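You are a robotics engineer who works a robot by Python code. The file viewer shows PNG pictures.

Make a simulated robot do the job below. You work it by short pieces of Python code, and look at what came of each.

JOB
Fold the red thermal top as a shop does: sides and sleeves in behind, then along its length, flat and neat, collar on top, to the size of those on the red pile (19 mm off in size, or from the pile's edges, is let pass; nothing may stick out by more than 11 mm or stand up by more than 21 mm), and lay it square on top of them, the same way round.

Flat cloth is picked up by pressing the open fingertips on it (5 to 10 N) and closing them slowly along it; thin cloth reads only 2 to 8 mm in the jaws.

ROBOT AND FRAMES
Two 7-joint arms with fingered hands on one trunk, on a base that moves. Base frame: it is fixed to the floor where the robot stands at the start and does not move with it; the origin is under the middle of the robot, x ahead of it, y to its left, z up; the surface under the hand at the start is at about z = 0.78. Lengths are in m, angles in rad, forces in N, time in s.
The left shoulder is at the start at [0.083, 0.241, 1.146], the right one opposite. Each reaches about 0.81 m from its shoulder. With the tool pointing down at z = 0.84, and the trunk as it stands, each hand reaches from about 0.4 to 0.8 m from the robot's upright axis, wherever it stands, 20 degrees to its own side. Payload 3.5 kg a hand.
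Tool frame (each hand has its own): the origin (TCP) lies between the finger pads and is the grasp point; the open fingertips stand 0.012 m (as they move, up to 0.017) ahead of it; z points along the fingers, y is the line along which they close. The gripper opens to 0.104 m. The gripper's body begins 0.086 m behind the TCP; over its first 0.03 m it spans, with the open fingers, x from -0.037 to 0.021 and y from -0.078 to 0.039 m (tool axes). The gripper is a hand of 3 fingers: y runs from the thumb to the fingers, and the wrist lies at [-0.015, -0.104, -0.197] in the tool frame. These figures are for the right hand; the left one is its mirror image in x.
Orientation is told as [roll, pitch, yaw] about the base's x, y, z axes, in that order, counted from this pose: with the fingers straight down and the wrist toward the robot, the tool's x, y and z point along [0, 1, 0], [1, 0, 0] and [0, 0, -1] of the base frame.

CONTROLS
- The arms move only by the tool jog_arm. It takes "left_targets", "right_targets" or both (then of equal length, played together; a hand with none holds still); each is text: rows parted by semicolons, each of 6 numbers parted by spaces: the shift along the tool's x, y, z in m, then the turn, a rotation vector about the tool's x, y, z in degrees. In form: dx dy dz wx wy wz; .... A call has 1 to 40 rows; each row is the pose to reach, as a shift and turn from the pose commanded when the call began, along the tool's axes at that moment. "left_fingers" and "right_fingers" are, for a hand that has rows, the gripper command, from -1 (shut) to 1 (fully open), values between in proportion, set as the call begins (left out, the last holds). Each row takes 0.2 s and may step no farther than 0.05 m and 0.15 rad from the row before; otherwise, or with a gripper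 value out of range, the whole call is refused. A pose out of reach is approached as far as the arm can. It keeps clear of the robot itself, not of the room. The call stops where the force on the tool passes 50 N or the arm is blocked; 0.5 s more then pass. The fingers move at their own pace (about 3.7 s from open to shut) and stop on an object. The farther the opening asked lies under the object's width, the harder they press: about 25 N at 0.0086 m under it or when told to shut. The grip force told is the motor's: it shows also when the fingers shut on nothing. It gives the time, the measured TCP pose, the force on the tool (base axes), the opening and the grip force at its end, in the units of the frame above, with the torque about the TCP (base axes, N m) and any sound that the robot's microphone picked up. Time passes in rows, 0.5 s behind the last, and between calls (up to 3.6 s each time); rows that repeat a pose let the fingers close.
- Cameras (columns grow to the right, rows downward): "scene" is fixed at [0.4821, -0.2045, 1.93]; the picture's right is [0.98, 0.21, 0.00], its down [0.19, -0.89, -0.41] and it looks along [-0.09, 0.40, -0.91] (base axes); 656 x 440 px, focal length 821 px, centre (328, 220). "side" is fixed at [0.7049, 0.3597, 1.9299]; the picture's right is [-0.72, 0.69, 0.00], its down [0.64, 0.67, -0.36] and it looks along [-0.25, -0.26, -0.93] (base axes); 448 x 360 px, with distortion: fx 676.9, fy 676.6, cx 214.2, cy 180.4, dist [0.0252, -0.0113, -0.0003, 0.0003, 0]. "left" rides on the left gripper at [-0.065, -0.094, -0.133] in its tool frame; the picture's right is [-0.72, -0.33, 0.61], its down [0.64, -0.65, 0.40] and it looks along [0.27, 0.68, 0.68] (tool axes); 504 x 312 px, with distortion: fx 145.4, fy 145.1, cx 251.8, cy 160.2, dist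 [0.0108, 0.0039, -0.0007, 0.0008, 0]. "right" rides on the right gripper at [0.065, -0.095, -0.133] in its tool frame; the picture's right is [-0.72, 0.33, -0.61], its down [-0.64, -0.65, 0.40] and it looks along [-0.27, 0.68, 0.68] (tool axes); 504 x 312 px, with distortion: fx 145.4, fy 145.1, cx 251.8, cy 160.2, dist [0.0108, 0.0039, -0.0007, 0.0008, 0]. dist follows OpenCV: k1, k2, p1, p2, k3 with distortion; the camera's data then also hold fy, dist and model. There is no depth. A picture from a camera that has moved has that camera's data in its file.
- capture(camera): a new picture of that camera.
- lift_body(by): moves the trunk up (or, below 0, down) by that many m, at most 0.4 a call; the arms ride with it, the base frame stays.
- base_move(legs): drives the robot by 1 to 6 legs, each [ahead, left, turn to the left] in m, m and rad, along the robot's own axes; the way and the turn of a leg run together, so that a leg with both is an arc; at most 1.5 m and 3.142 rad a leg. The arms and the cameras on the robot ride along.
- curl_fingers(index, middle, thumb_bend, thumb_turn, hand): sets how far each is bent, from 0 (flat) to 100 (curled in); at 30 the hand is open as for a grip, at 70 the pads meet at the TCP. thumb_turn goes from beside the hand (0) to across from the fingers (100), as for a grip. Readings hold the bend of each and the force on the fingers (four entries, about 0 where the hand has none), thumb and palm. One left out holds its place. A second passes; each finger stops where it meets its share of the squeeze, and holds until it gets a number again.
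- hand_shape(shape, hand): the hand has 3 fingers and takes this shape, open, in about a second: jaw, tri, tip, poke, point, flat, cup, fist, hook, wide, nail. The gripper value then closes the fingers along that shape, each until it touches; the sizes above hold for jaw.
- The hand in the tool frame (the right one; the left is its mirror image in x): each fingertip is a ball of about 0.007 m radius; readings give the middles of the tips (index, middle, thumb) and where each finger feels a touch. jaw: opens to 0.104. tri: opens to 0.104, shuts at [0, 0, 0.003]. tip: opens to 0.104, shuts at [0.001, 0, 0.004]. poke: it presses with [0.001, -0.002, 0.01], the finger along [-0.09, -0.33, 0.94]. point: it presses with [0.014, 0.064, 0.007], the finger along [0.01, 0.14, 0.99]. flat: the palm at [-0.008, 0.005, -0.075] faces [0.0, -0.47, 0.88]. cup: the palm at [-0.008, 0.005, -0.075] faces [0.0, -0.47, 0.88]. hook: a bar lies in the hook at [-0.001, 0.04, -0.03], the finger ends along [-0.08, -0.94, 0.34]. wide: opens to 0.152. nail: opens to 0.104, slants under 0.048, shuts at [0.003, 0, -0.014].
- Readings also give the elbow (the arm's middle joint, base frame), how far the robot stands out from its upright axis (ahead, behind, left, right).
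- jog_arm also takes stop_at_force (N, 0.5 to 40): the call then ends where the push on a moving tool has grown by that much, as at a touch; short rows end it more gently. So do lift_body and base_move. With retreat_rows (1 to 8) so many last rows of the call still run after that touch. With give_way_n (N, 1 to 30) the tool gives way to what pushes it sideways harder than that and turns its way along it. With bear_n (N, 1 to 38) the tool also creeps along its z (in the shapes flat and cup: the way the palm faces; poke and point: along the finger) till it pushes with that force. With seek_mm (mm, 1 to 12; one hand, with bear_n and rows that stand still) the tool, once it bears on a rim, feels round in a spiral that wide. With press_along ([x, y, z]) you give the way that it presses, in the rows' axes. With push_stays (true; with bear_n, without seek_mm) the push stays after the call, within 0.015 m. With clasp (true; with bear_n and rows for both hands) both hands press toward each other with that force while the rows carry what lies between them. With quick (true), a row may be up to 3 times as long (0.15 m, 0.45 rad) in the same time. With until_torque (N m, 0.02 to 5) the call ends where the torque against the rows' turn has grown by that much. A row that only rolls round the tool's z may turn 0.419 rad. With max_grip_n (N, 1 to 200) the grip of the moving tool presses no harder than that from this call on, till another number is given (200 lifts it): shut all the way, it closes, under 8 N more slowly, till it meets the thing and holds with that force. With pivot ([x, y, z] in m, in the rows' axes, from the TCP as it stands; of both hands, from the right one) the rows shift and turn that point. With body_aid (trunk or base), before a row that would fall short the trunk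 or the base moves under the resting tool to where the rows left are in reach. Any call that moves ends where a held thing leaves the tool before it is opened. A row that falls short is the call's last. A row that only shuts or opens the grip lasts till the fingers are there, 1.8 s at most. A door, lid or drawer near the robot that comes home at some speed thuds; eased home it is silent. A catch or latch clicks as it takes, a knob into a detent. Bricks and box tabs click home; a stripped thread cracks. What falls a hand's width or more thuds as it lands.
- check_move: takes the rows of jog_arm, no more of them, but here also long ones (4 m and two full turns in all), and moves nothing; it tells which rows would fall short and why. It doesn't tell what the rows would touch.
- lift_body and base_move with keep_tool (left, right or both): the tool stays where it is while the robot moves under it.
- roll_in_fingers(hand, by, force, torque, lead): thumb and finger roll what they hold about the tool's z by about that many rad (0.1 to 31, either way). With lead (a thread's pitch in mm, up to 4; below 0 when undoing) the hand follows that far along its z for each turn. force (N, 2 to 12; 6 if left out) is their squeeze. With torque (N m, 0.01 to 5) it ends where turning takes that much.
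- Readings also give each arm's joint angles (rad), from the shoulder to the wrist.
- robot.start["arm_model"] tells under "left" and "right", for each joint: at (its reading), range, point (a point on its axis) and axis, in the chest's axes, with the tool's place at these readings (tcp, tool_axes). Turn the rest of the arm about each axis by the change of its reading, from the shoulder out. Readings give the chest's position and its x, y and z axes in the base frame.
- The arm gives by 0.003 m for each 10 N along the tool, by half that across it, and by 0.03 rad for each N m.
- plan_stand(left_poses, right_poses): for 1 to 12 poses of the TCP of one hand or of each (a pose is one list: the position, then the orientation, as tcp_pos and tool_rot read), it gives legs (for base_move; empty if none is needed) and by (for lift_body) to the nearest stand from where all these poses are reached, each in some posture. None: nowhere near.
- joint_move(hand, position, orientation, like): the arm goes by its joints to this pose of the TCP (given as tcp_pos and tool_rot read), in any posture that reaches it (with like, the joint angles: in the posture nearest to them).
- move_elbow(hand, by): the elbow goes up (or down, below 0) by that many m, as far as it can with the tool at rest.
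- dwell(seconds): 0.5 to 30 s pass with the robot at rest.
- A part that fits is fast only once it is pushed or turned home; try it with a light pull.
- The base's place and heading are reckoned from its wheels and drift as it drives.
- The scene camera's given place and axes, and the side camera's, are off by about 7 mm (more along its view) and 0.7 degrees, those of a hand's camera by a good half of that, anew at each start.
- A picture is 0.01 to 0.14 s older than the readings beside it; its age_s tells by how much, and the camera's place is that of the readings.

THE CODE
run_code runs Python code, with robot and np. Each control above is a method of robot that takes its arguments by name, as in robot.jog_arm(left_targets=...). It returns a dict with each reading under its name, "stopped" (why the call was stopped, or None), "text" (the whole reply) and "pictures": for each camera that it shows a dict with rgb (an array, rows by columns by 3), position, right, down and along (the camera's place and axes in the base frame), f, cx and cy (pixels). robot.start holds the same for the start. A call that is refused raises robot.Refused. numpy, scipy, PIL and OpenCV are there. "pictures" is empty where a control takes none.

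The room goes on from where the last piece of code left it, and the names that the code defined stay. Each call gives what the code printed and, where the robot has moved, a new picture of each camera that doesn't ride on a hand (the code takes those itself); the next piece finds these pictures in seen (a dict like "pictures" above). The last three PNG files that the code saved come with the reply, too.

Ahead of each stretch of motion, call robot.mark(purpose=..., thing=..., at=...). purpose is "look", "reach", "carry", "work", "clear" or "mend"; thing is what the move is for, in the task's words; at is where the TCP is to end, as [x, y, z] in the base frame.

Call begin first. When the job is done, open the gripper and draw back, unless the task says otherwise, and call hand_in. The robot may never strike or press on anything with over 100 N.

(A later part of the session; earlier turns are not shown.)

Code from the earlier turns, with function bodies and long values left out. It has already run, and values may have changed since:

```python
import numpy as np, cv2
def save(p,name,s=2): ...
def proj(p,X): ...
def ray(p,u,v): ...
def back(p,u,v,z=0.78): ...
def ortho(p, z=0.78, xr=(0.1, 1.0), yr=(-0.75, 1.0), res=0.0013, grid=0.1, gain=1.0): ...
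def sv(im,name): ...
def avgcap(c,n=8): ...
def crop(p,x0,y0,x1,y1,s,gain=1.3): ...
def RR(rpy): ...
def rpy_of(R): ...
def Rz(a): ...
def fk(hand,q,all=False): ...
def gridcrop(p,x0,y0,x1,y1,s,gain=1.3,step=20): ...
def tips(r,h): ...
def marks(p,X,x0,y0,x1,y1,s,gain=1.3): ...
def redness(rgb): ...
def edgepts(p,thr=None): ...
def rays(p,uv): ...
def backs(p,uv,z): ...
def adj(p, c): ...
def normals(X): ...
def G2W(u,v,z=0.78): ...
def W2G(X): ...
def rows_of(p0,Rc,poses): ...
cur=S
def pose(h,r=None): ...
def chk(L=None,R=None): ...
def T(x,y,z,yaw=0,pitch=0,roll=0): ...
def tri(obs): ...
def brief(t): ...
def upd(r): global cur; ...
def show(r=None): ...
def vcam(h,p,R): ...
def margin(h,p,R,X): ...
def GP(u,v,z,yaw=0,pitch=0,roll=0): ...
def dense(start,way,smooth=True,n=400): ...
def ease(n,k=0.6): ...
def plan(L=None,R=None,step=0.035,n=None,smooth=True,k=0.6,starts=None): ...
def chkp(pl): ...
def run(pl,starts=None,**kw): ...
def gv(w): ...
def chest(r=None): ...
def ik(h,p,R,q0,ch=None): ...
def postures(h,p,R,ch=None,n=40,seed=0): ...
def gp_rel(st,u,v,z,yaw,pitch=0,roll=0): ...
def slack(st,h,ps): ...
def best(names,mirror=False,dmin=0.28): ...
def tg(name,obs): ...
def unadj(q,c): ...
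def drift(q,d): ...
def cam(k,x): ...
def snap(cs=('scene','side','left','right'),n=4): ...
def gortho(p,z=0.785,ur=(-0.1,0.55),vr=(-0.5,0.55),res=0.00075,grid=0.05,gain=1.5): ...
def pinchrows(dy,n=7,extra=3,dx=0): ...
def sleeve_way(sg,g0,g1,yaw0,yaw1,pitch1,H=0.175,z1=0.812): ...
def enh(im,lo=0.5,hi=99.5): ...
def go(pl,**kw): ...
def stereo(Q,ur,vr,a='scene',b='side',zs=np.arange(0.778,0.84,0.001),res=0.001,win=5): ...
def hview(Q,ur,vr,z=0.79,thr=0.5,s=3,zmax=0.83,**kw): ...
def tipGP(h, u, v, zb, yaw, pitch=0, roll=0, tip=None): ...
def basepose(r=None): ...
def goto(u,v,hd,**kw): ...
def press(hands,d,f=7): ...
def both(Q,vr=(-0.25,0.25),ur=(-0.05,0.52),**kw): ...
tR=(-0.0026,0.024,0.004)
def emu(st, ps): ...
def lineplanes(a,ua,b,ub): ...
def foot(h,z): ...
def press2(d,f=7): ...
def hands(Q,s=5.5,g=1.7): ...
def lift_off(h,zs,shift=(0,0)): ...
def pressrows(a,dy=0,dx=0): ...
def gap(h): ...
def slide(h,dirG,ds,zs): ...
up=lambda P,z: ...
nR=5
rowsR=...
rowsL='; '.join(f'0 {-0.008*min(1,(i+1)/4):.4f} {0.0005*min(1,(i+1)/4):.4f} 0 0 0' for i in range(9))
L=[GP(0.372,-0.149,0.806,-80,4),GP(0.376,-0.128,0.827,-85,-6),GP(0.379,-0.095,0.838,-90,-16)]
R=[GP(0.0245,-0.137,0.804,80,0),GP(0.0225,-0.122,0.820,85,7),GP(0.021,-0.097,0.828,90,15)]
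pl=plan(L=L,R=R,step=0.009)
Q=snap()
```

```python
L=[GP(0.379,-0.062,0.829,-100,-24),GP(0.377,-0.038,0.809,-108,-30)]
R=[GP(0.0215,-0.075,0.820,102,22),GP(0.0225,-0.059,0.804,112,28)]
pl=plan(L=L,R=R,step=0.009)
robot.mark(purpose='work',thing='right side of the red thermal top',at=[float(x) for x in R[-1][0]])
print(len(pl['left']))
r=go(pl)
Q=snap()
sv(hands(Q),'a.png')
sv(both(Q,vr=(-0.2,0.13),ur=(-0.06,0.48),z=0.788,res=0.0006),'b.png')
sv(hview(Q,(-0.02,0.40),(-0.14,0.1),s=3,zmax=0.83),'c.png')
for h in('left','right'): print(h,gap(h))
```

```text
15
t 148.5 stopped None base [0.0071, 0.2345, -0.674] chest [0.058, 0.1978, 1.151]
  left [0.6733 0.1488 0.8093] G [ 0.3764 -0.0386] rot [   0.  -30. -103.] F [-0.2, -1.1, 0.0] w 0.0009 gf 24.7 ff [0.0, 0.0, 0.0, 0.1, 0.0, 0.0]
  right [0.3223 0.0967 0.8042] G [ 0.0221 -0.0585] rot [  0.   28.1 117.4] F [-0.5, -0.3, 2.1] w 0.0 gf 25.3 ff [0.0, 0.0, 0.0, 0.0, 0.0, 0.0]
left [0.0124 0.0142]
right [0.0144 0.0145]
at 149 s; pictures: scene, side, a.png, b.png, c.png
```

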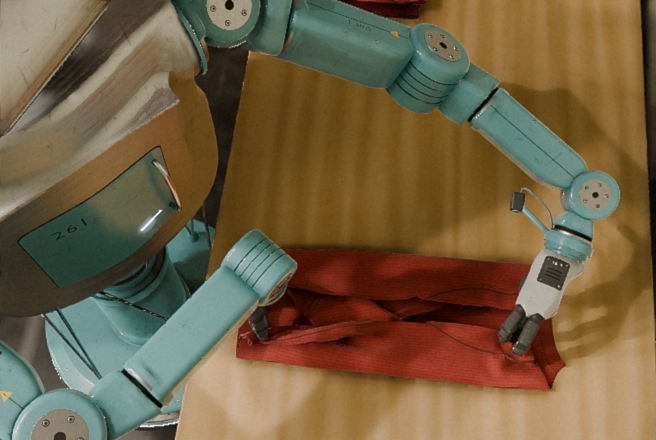

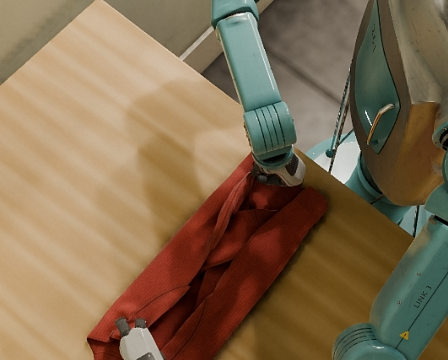

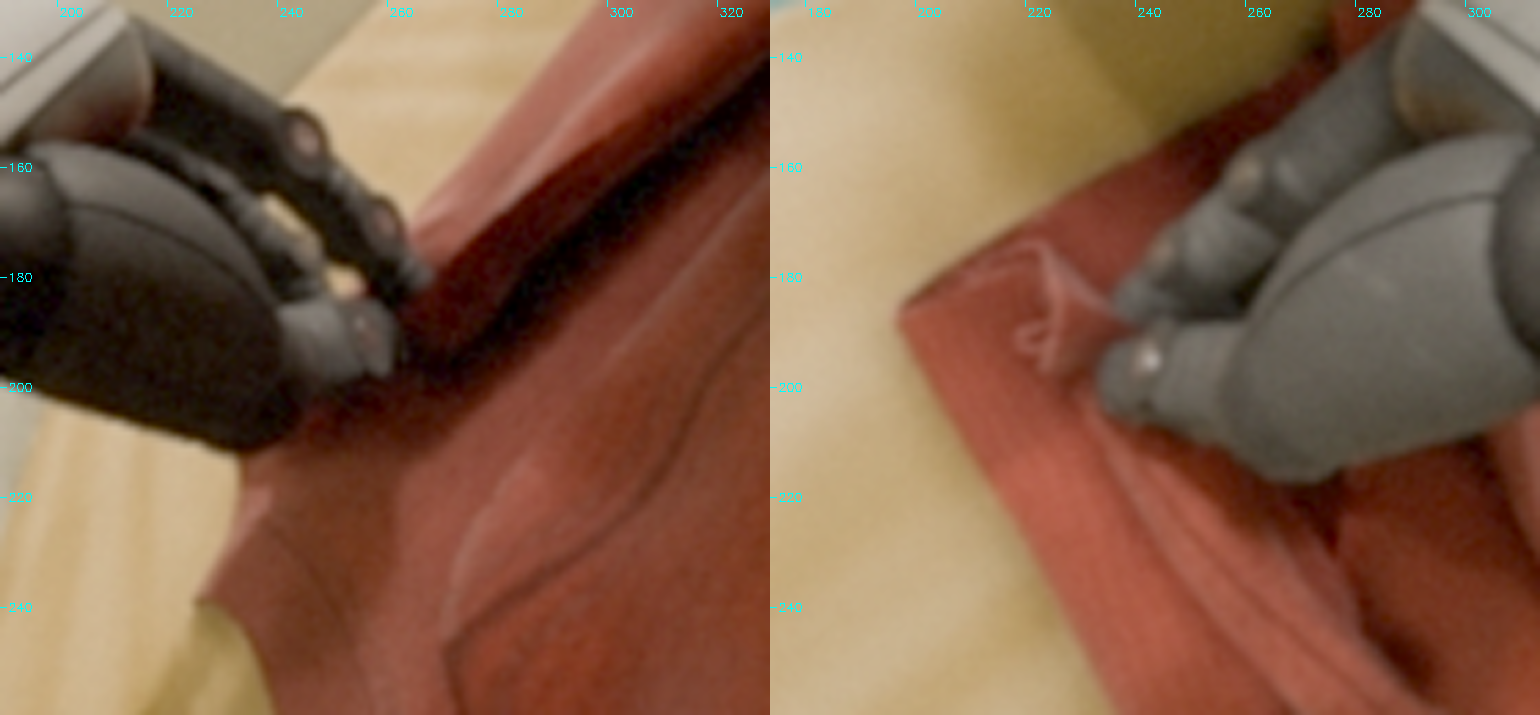

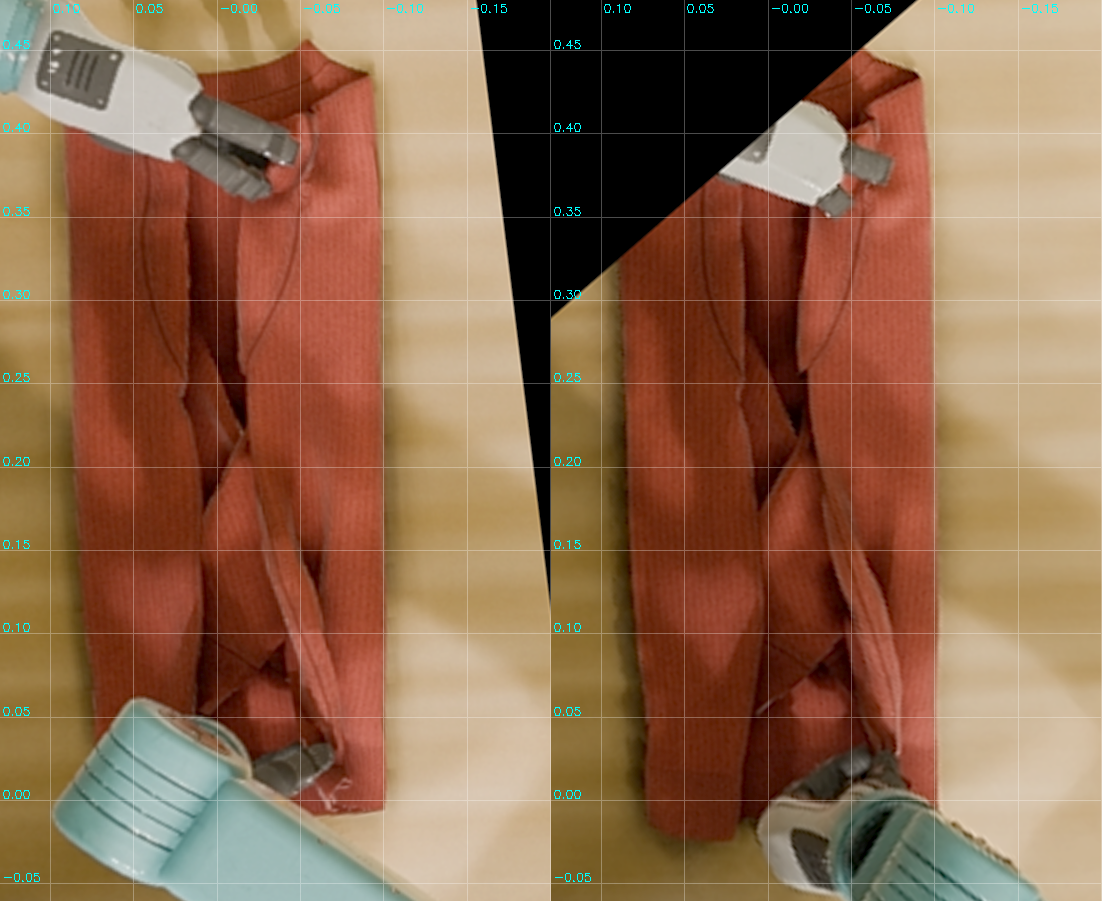

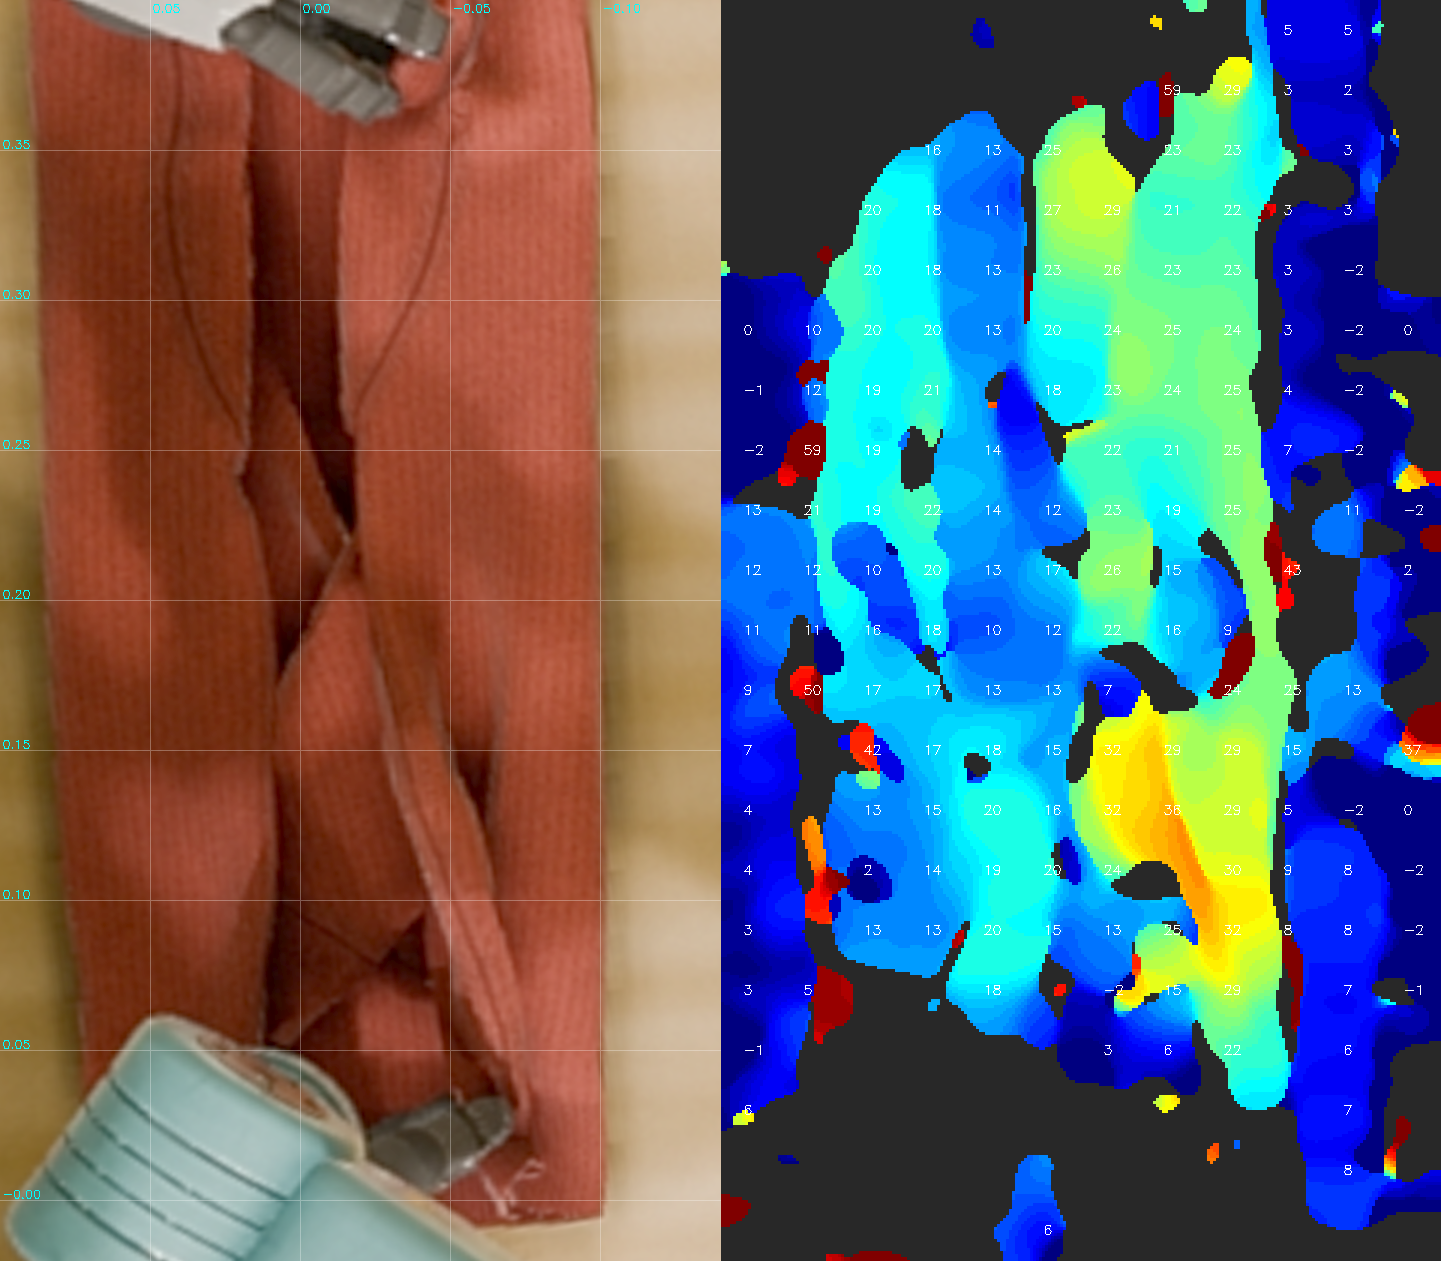

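```python
pL=pose('left'); pR=pose('right')
SR=tipGP('right',0.035,-0.088,0.83,95,28)
Lp=[pL,(pL[0]+[0,0,0.001],pL[1]),(pL[0]+[0,0,0.003],pL[1])]
Rp=[pR,(pR[0]+[0,0,0.002],pR[1]),(pR[0]+[0,0,0.005],pR[1])]
pl2=plan(L=[GP(0.377,-0.03,0.828,-106,-28),GP(0.375,-0.03,0.86,-98,-22)],R=[GP(0.022,-0.056,0.828,110,28),(lambda a,b:((a[0]+b[0])/2+[0,0,0.008],b[1]))(GP(0.022,-0.056,0.845,110,28),SR),SR],step=0.016,starts={'left':Lp[-1],'right':Rp[-1]})
pl={'left':Lp+pl2['left'],'right':Rp+pl2['right']}
print(len(pl['left']),W2G(SR[0]),SR[0][2])
robot.mark(purpose='clear',thing='right side of the red thermal top',at=[float(x) for x in SR[0]])
r=go(pl,left_fingers=gv(0.024),right_fingers=gv(0.033))
Q=snap()
sv(hands(Q),'a.png')
sv(both(Q,vr=(-0.2,0.13),ur=(-0.06,0.48),z=0.795,res=0.0006),'b.png')
sv(hview(Q,(-0.02,0.46),(-0.14,0.1),s=3,zmax=0.83),'c.png')
```

```text
11 [ 0.03421964 -0.08825937] 0.8410085858990743
t 152.1 stopped None base [0.0071, 0.2346, -0.674] chest [0.0581, 0.1977, 1.151]
  left [0.6716 0.1571 0.8595] G [ 0.3754 -0.0301] rot [  0.1 -21.9 -92.8] F [0.3, -0.3, 0.0] w 0.0239 gf 0.0 ff [0.0, 0.0, 0.0, 0.0, 0.1, 0.0]
  right [0.3372 0.0671 0.8408] G [ 0.0342 -0.0894] rot [  0.   28.  100.2] F [0.0, -0.1, 1.8] w 0.0332 gf 0.1 ff [0.0, 0.0, 0.0, 0.0, 0.1, 0.1]
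at 152 s; pictures: scene, side, a.png, b.png, c.png
```

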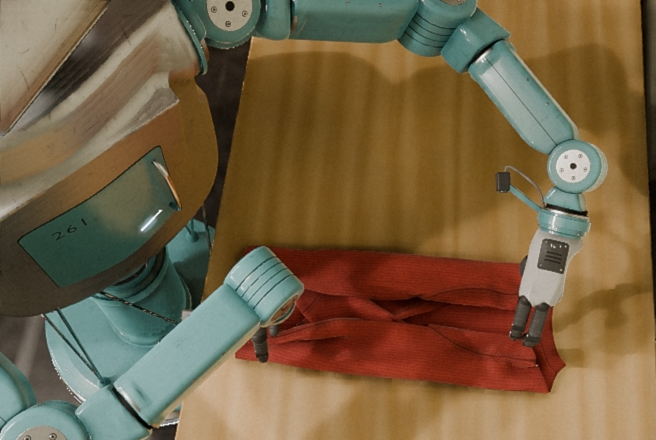

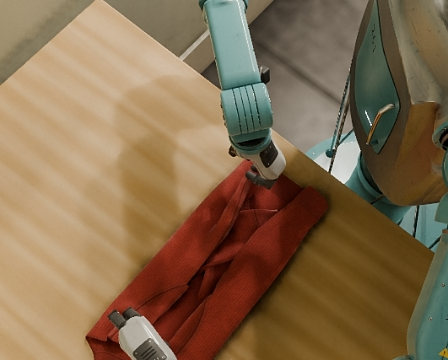

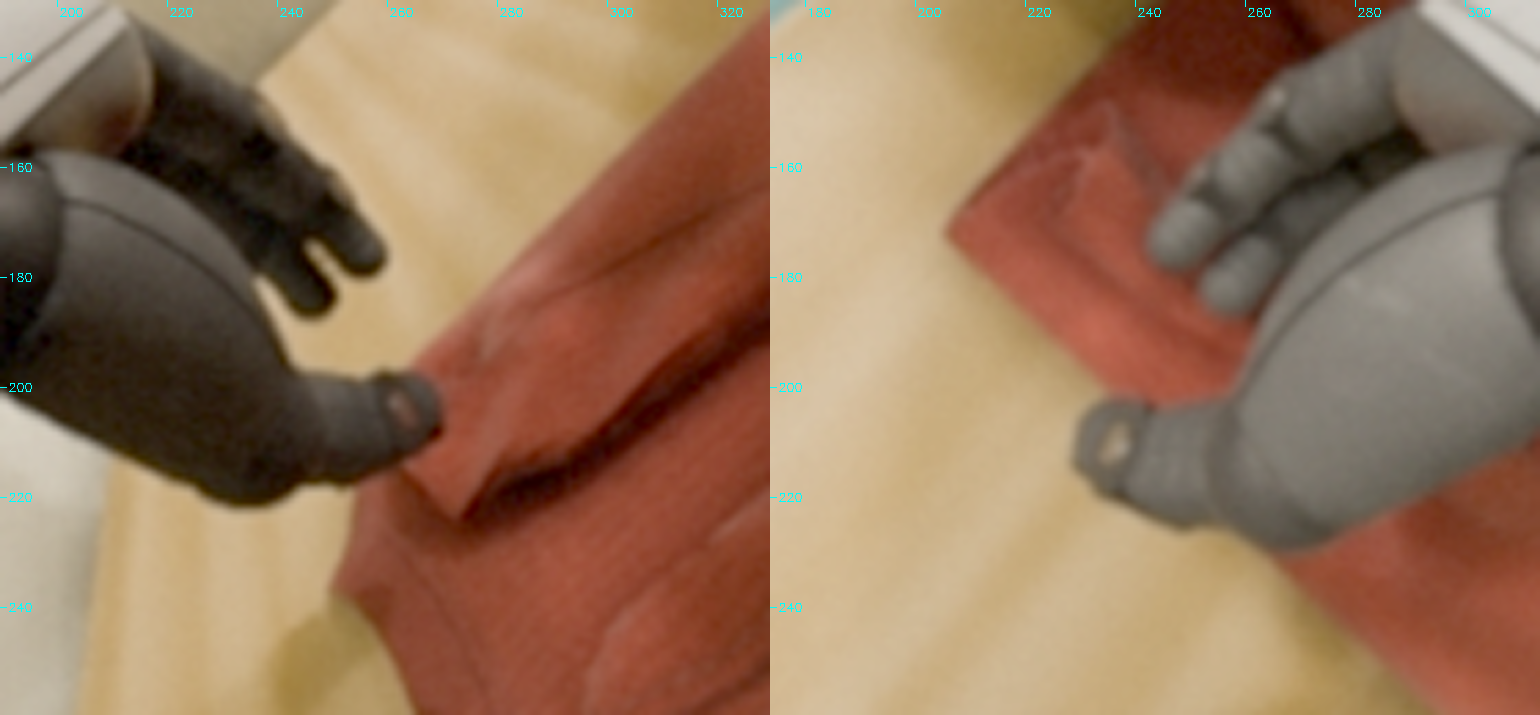

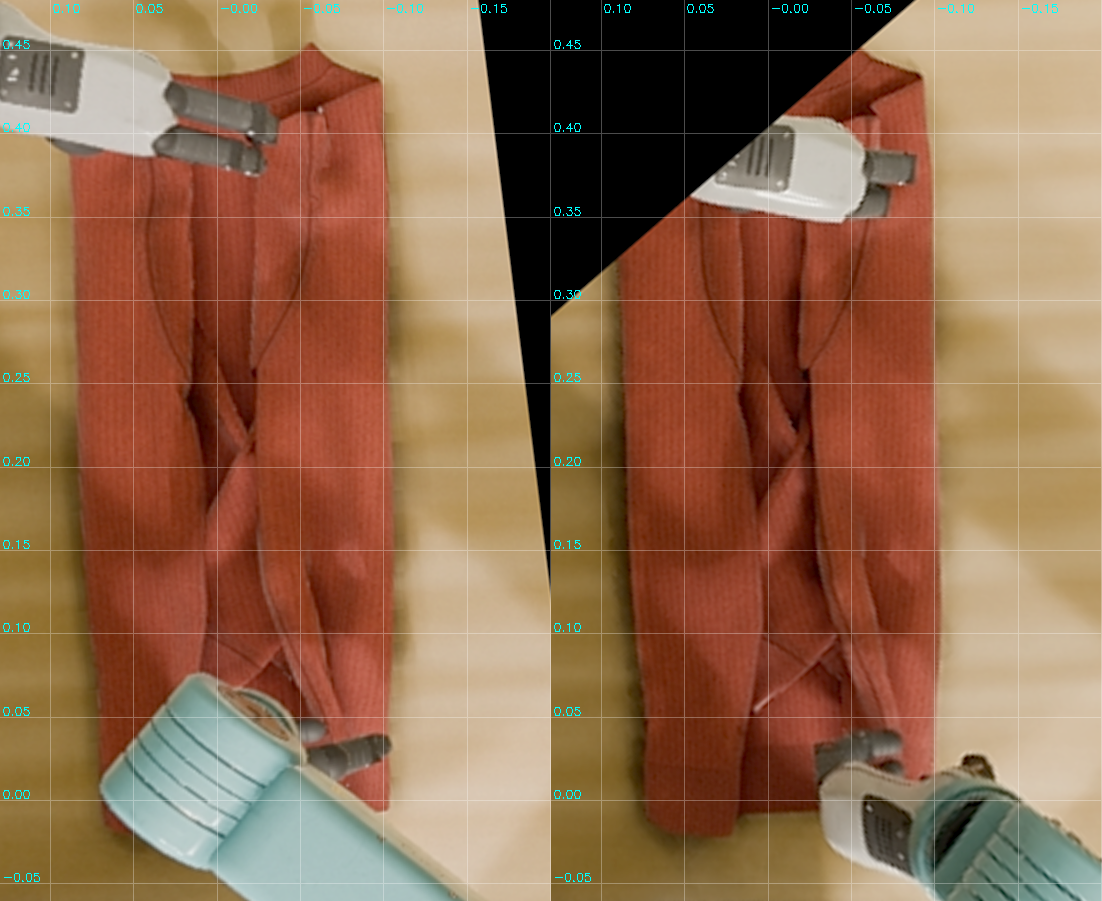

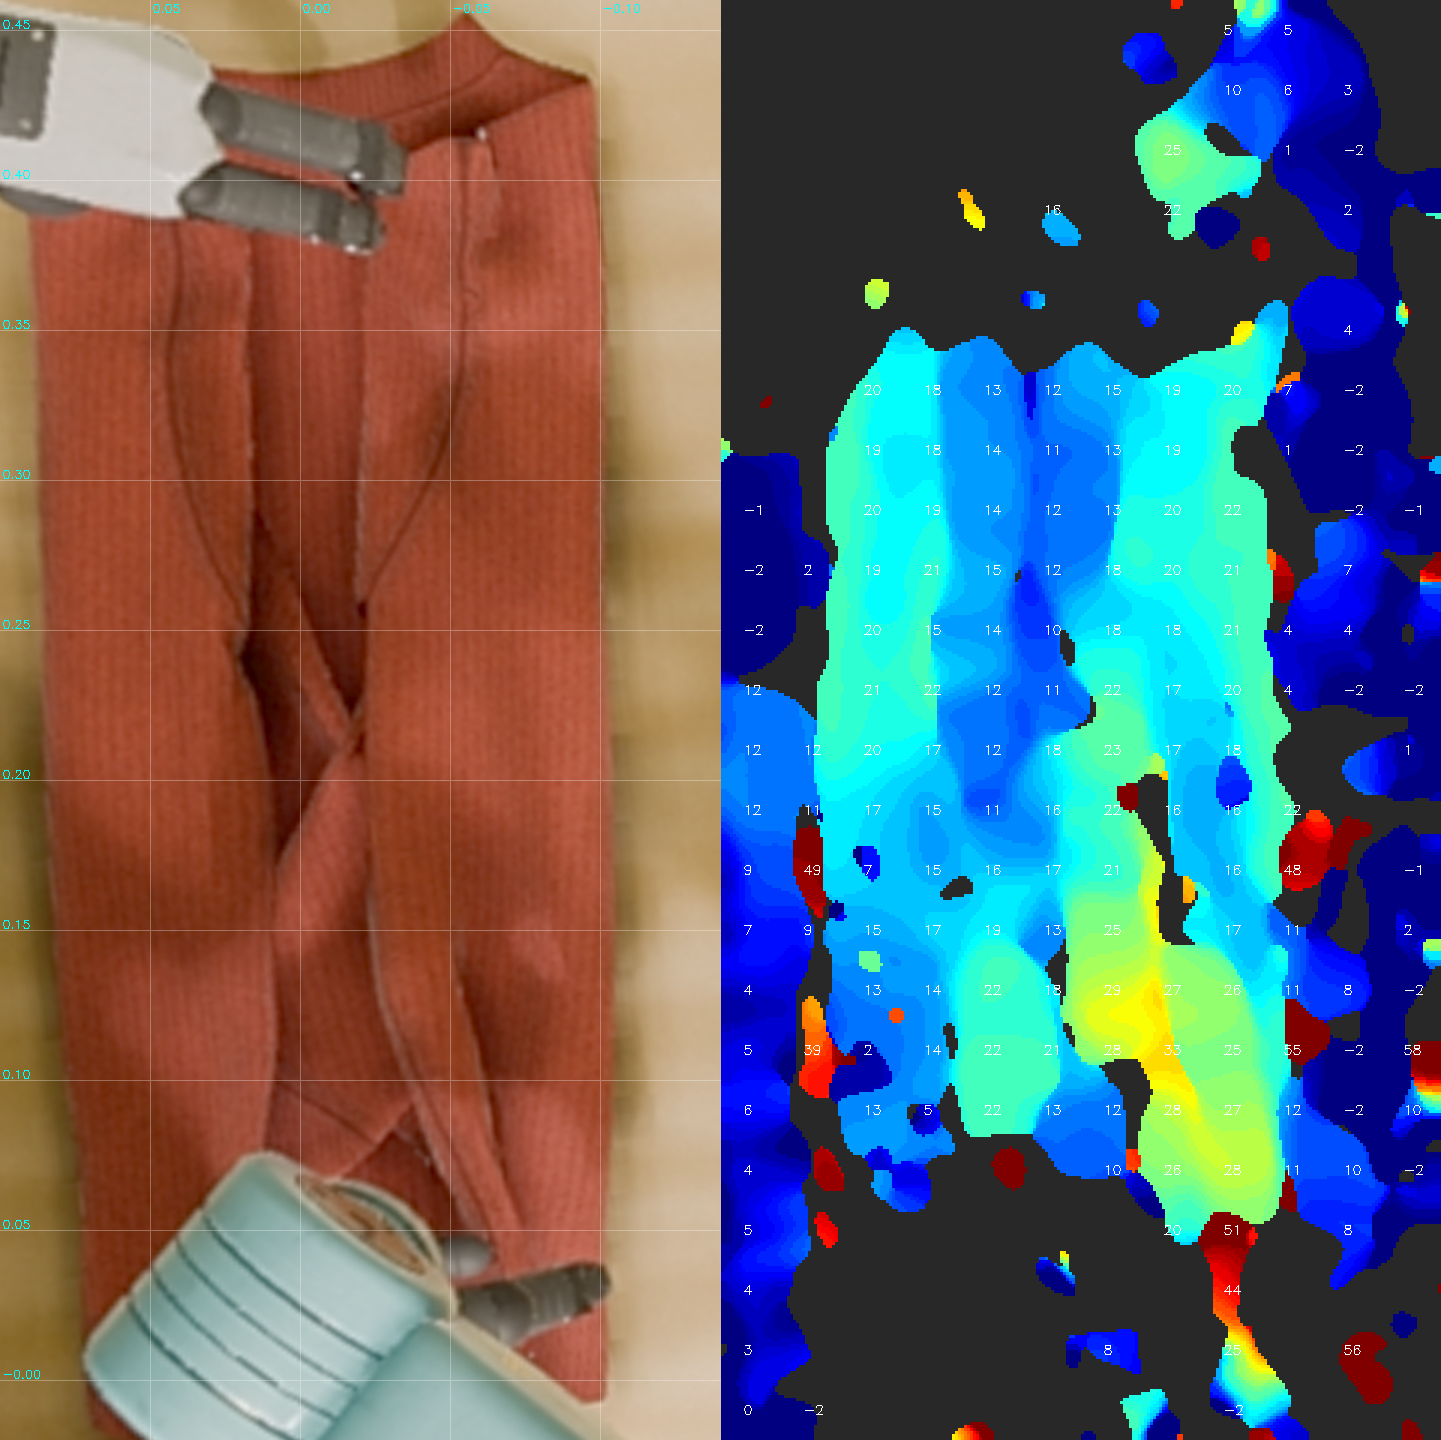

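```python
Q=snap(n=8)
sv(gridcrop(Q['right'],195,125,305,235,9,1.9),'a.png')
sv(np.hstack([gortho(Q[c],0.798,(-0.03,0.2),(-0.12,0.02),0.0003,0.02,1.9) for c in('scene','side','right')]),'b.png')
sv(gridcrop(Q['left'],330,0,504,160,6,1.9),'c.png')
```

```text
at 152 s; pictures: a.png, b.png, c.png
```

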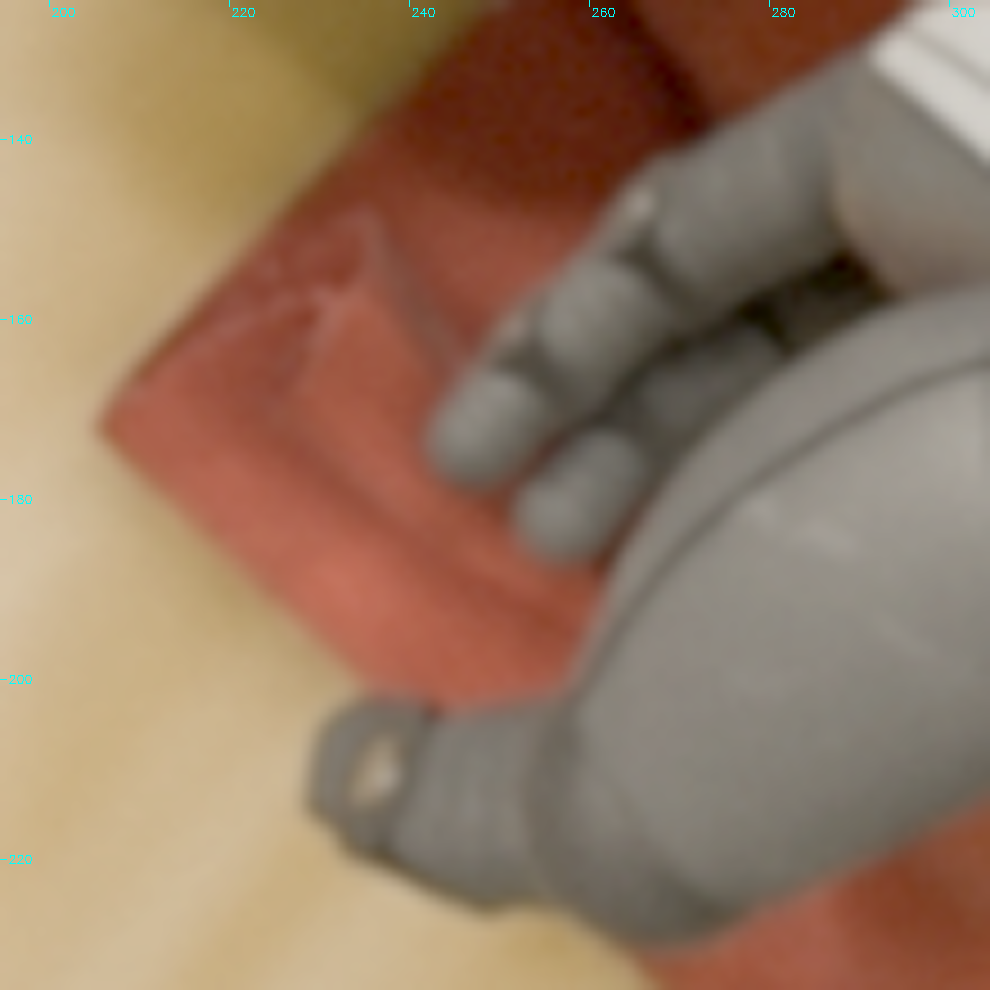

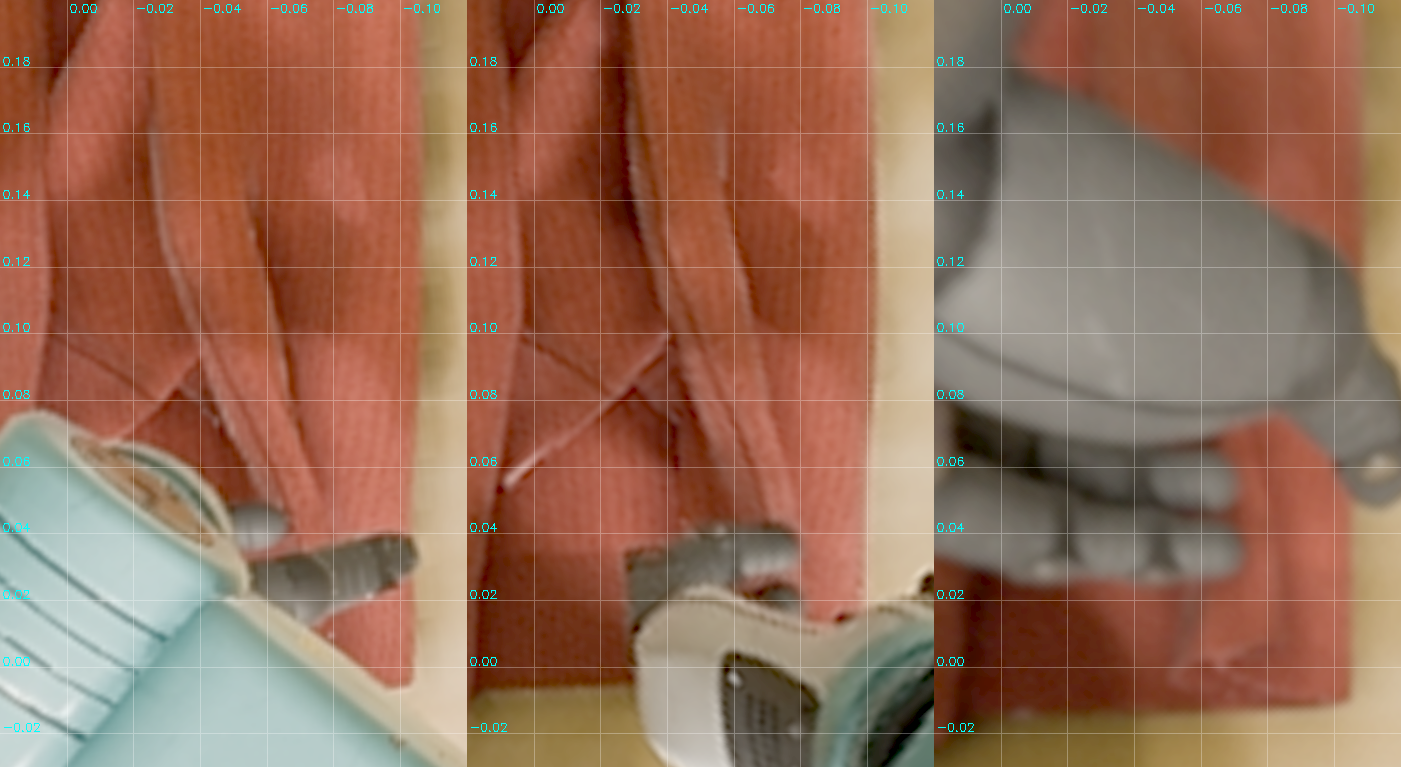

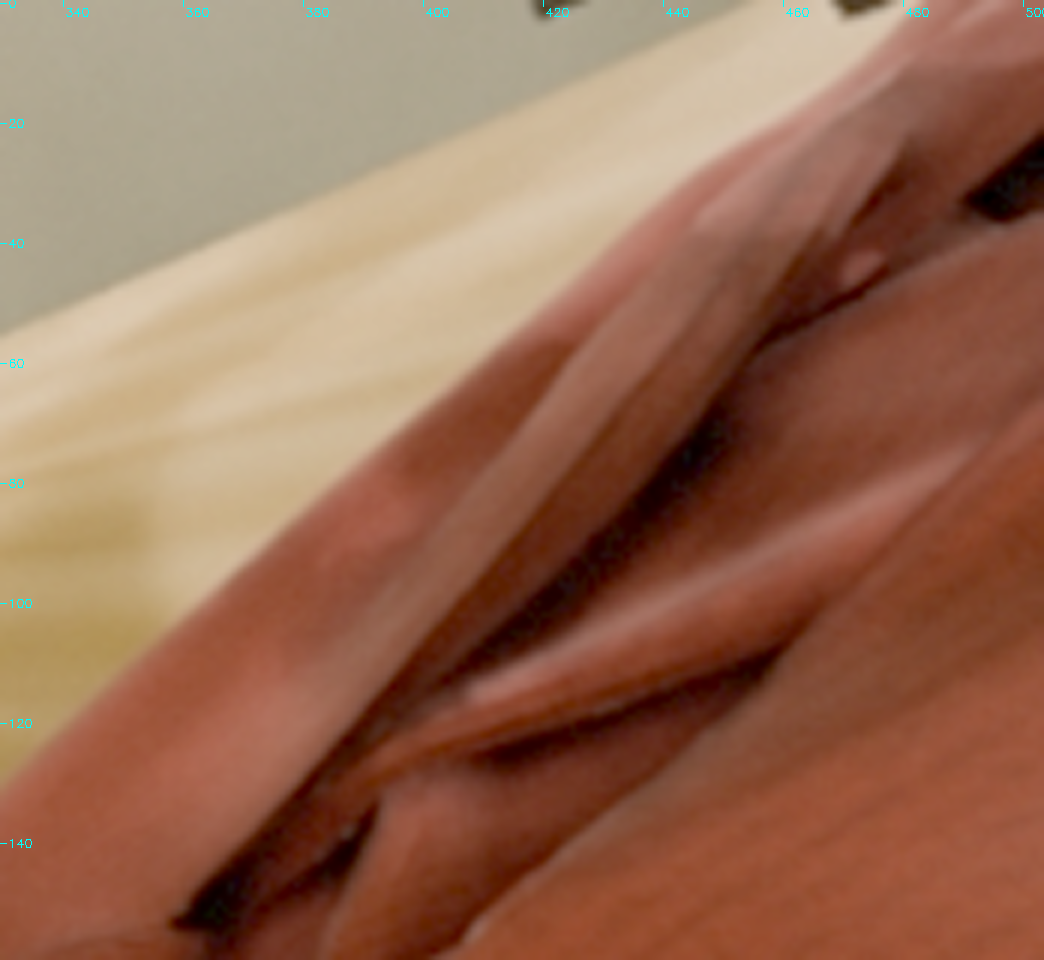

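```python
T=lambda u,v,zb,yaw=92,pitch=27: tipGP('right',u,v,zb,yaw,pitch,tip=tR)
pl1=plan(R=[T(0.02,-0.089,0.812),T(0.018,-0.0915,0.793)],step=0.012,k=0.3)
st=[T(0.018,-0.0905,0.7895),T(0.018,-0.087,0.7885)]+[T(0.018+0.006*s,-0.087+0.075*s,0.7885) for s in np.linspace(0.08,1,11)]+[T(0.025,-0.007,0.793),T(0.026,-0.005,0.805),T(0.032,-0.012,0.822),T(0.04,-0.025,0.838),T(0.046,-0.036,0.846)]
pl={'right':pl1['right']+st}
print(len(pl['right']))
robot.mark(purpose='work',thing='curled edge of the right flap of the red thermal top',at=[float(x) for x in st[12][0]])
r=go(pl)
Q=snap(n=6)
sv(gridcrop(Q['right'],175,125,305,255,7,1.9),'a.png')
sv(np.hstack([gortho(Q[c],0.795,(-0.04,0.24),(-0.12,0.1),0.0004,0.02,1.9) for c in('scene','side','right')]),'b.png')
sv(hview(Q,(-0.02,0.26),(-0.14,0.1),s=3,zmax=0.83),'c.png')
```

```text
22
t 156.9 stopped None base [0.0071, 0.2346, -0.674] chest [0.0581, 0.1976, 1.151]
  left [0.6715 0.157  0.8592] G [ 0.3753 -0.0302] rot [  0.1 -21.9 -92.8] F [0.3, -0.7, 0.2] w 0.0239 gf 0.0 ff [0.1, 0.1, 0.1, 0.0, 0.0, 0.0]
  right [0.344  0.1021 0.8678] G [ 0.0442 -0.0551] rot [-0.1 26.9 97.2] F [-0.2, -0.3, 2.1] w 0.0332 gf 0.1 ff [0.0, 0.0, 0.0, 0.1, 0.0, 0.1]
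at 157 s; pictures: scene, side, a.png, b.png, c.png
```

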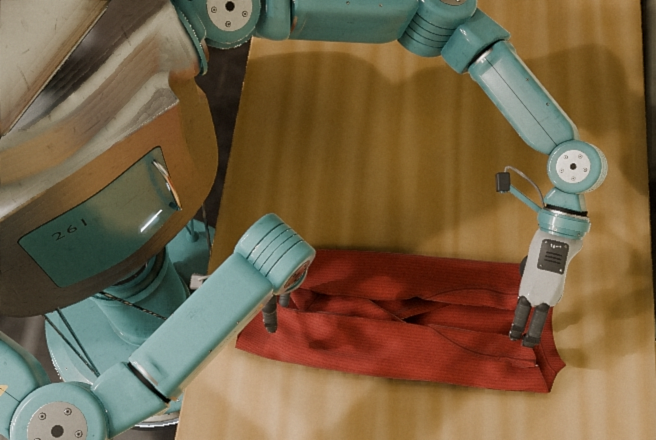

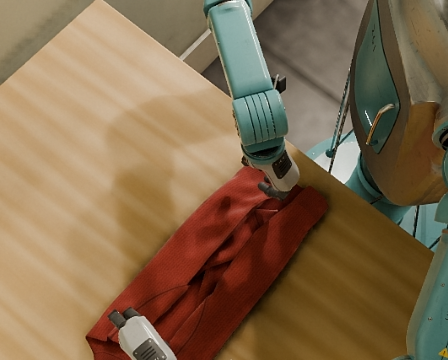

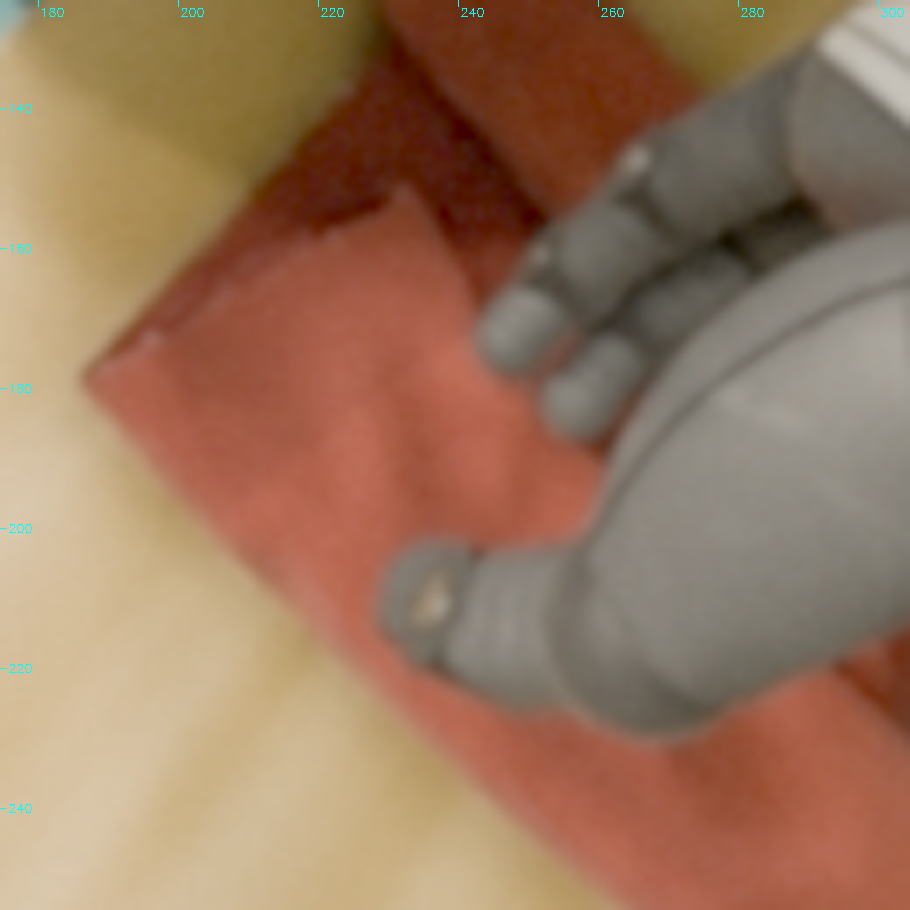

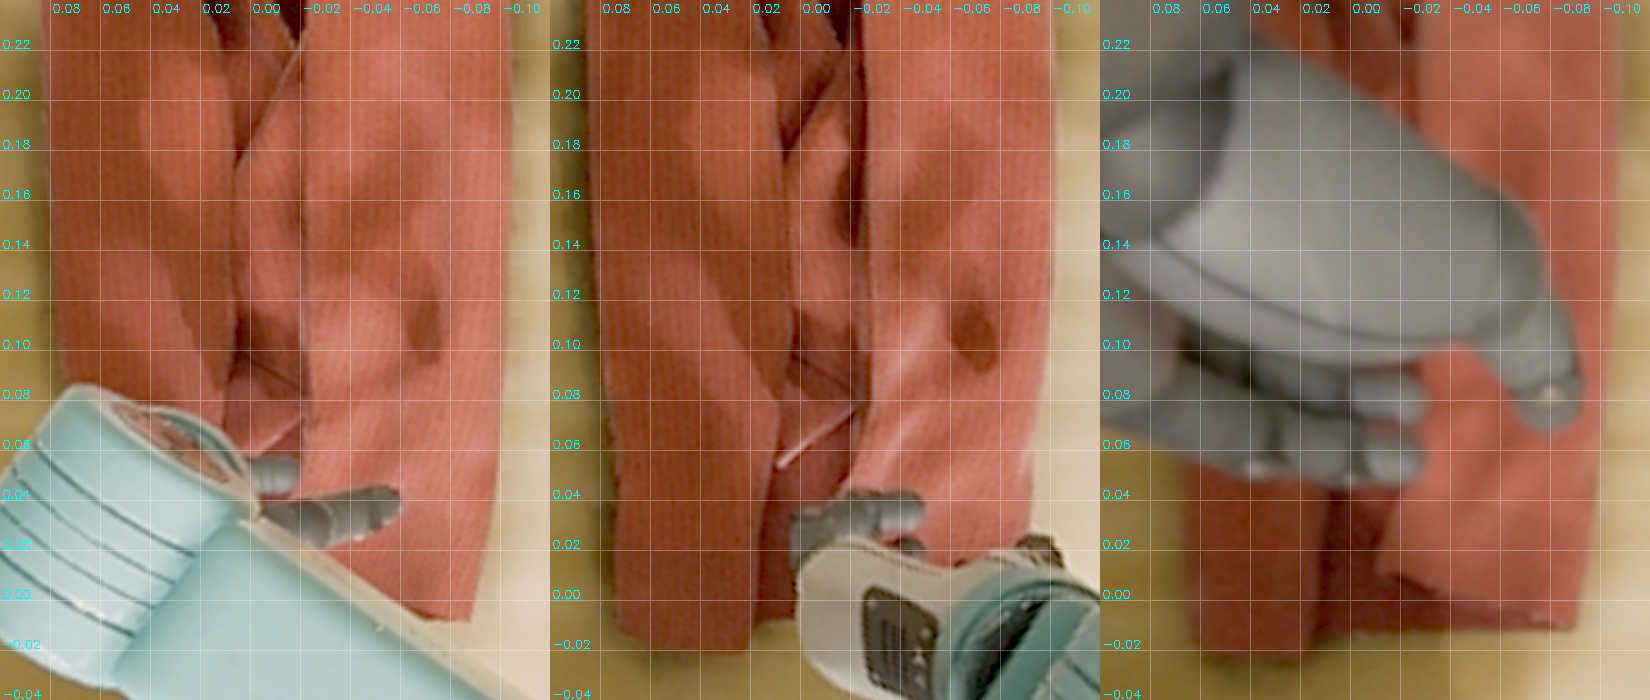

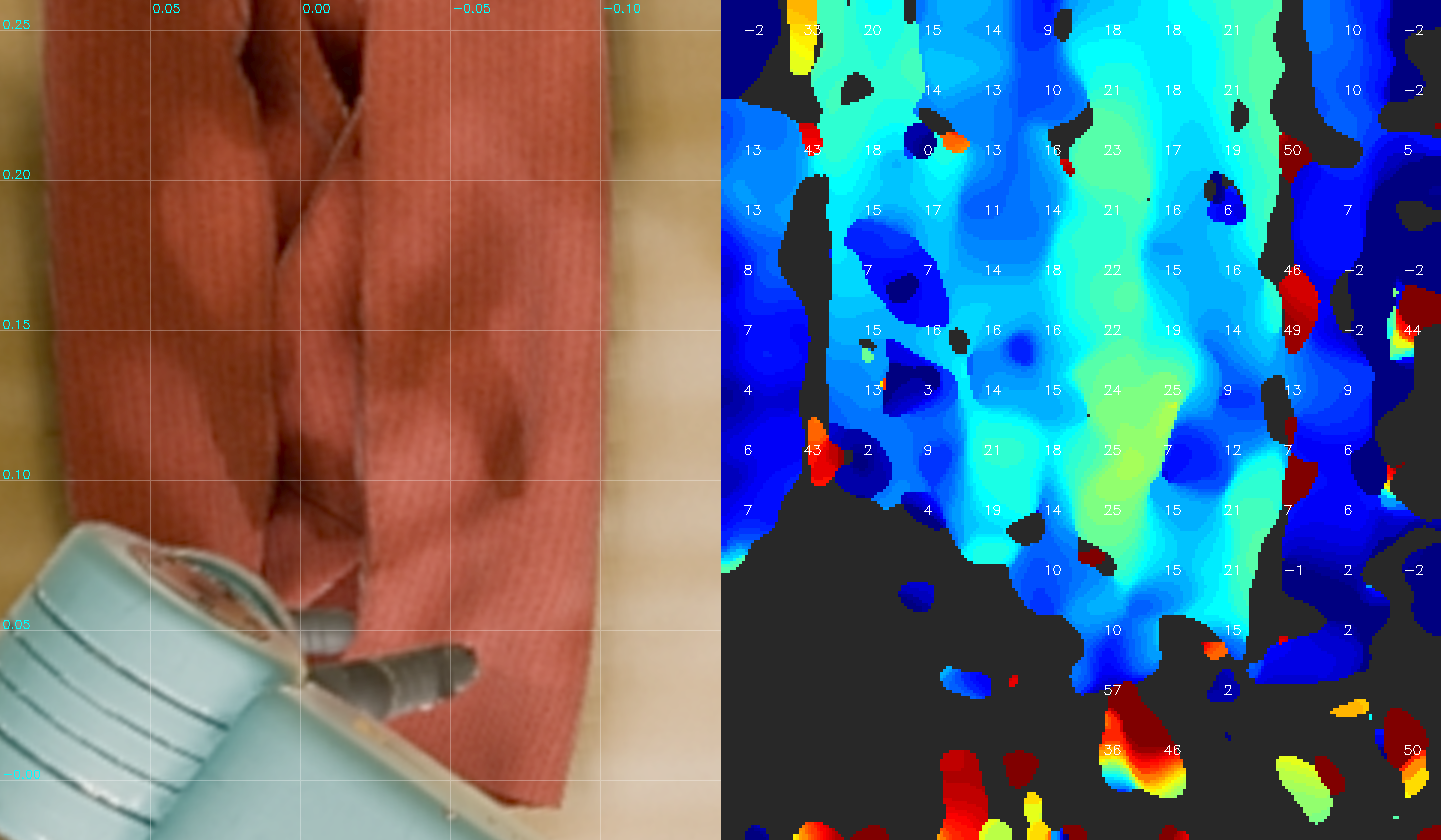

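```python
def P2(h,u,v,z,yaw,pitch,roll=0): return GP(u,v,z,yaw,pitch,roll)
# right hand: thumb on right flap, fingers on left flap
w=0.060; half=(w+0.014)/2
PR=GP(0.026,0.000,0.7985,92,-3.5)
for nm,t in(('fing',[-0.0026,half,0.004]),('thumb',[0,-half,0.0025])):
    x=PR[0]+PR[1]@t; print(nm,W2G(x).round(4),round(x[2]-0.007,4))
tLt=np.array(cur['left_fingertips'][2])
PL=tipGP('left',0.275,0.042,0.7935,-80,-22,tip=tLt)
print(W2G(PL[0]),PL[0][2])
pl=plan(L=[up(PL,0.03),PL],R=[GP(0.03,-0.008,0.83,92,3),PR],step=0.014)
print(len(pl['left']),chkp(pl))
```

```text
fing [0.0273 0.0372] 0.7898
thumb [ 0.0273 -0.0368] 0.7867
[0.27816211 0.02464264] 0.8107558863652451
12 every row is in reach
at 157 s; pictures: scene, side
```

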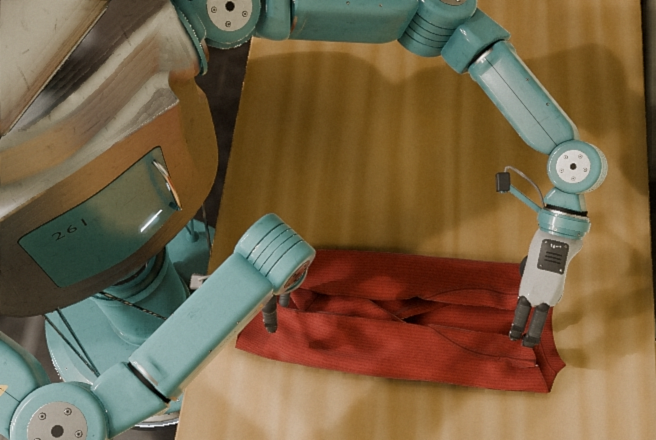

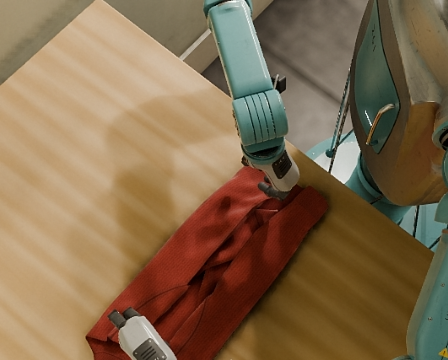

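```python
robot.mark(purpose='reach',thing='side flaps of the red thermal top',at=[float(x) for x in PR[0]])
r=go(pl,right_fingers=gv(0.060))
for h in('left','right'): print(h,[(W2G(x).round(4),round(x[2]-0.007,4)) for x in tips(cur,h)])
Q=snap(n=4)
sv(np.hstack([gridcrop(Q['left'],170,110,370,290,4,1.9),gridcrop(Q['right'],150,100,320,280,4,1.9)]),'a.png')
sv(both(Q,vr=(-0.14,0.13),ur=(-0.06,0.48),z=0.79,res=0.0006),'b.png')
```

```text
t 159.7 stopped None base [0.0071, 0.2345, -0.674] chest [0.0583, 0.1976, 1.1506]
  left [0.5695 0.2031 0.8117] G [0.2779 0.0249] rot [ -0.3 -21.9 -74.5] F [0.0, -0.7, 0.3] w 0.0239 gf 0.1 ff [0.0, 0.0, 0.1, 0.0, 0.0, 0.0]
  right [0.321  0.1554 0.798 ] G [0.0261 0.    ] rot [-0.1 -3.3 97.1] F [0.4, 0.4, -0.7] w 0.0595 gf 0.1 ff [0.0, 0.1, 0.0, 0.0, 0.0, 0.0]
left [(array([0.2757, 0.0053]), np.float64(0.8083)), (array([0.2921, 0.0083]), np.float64(0.8077)), (array([0.2746, 0.0423]), np.float64(0.7945))]
right [(array([0.0187, 0.0367]), np.float64(0.7894)), (array([0.0364, 0.0376]), np.float64(0.7887)), (array([ 0.0274, -0.0379]), np.float64(0.786))]
at 160 s; pictures: scene, side, a.png, b.png
```

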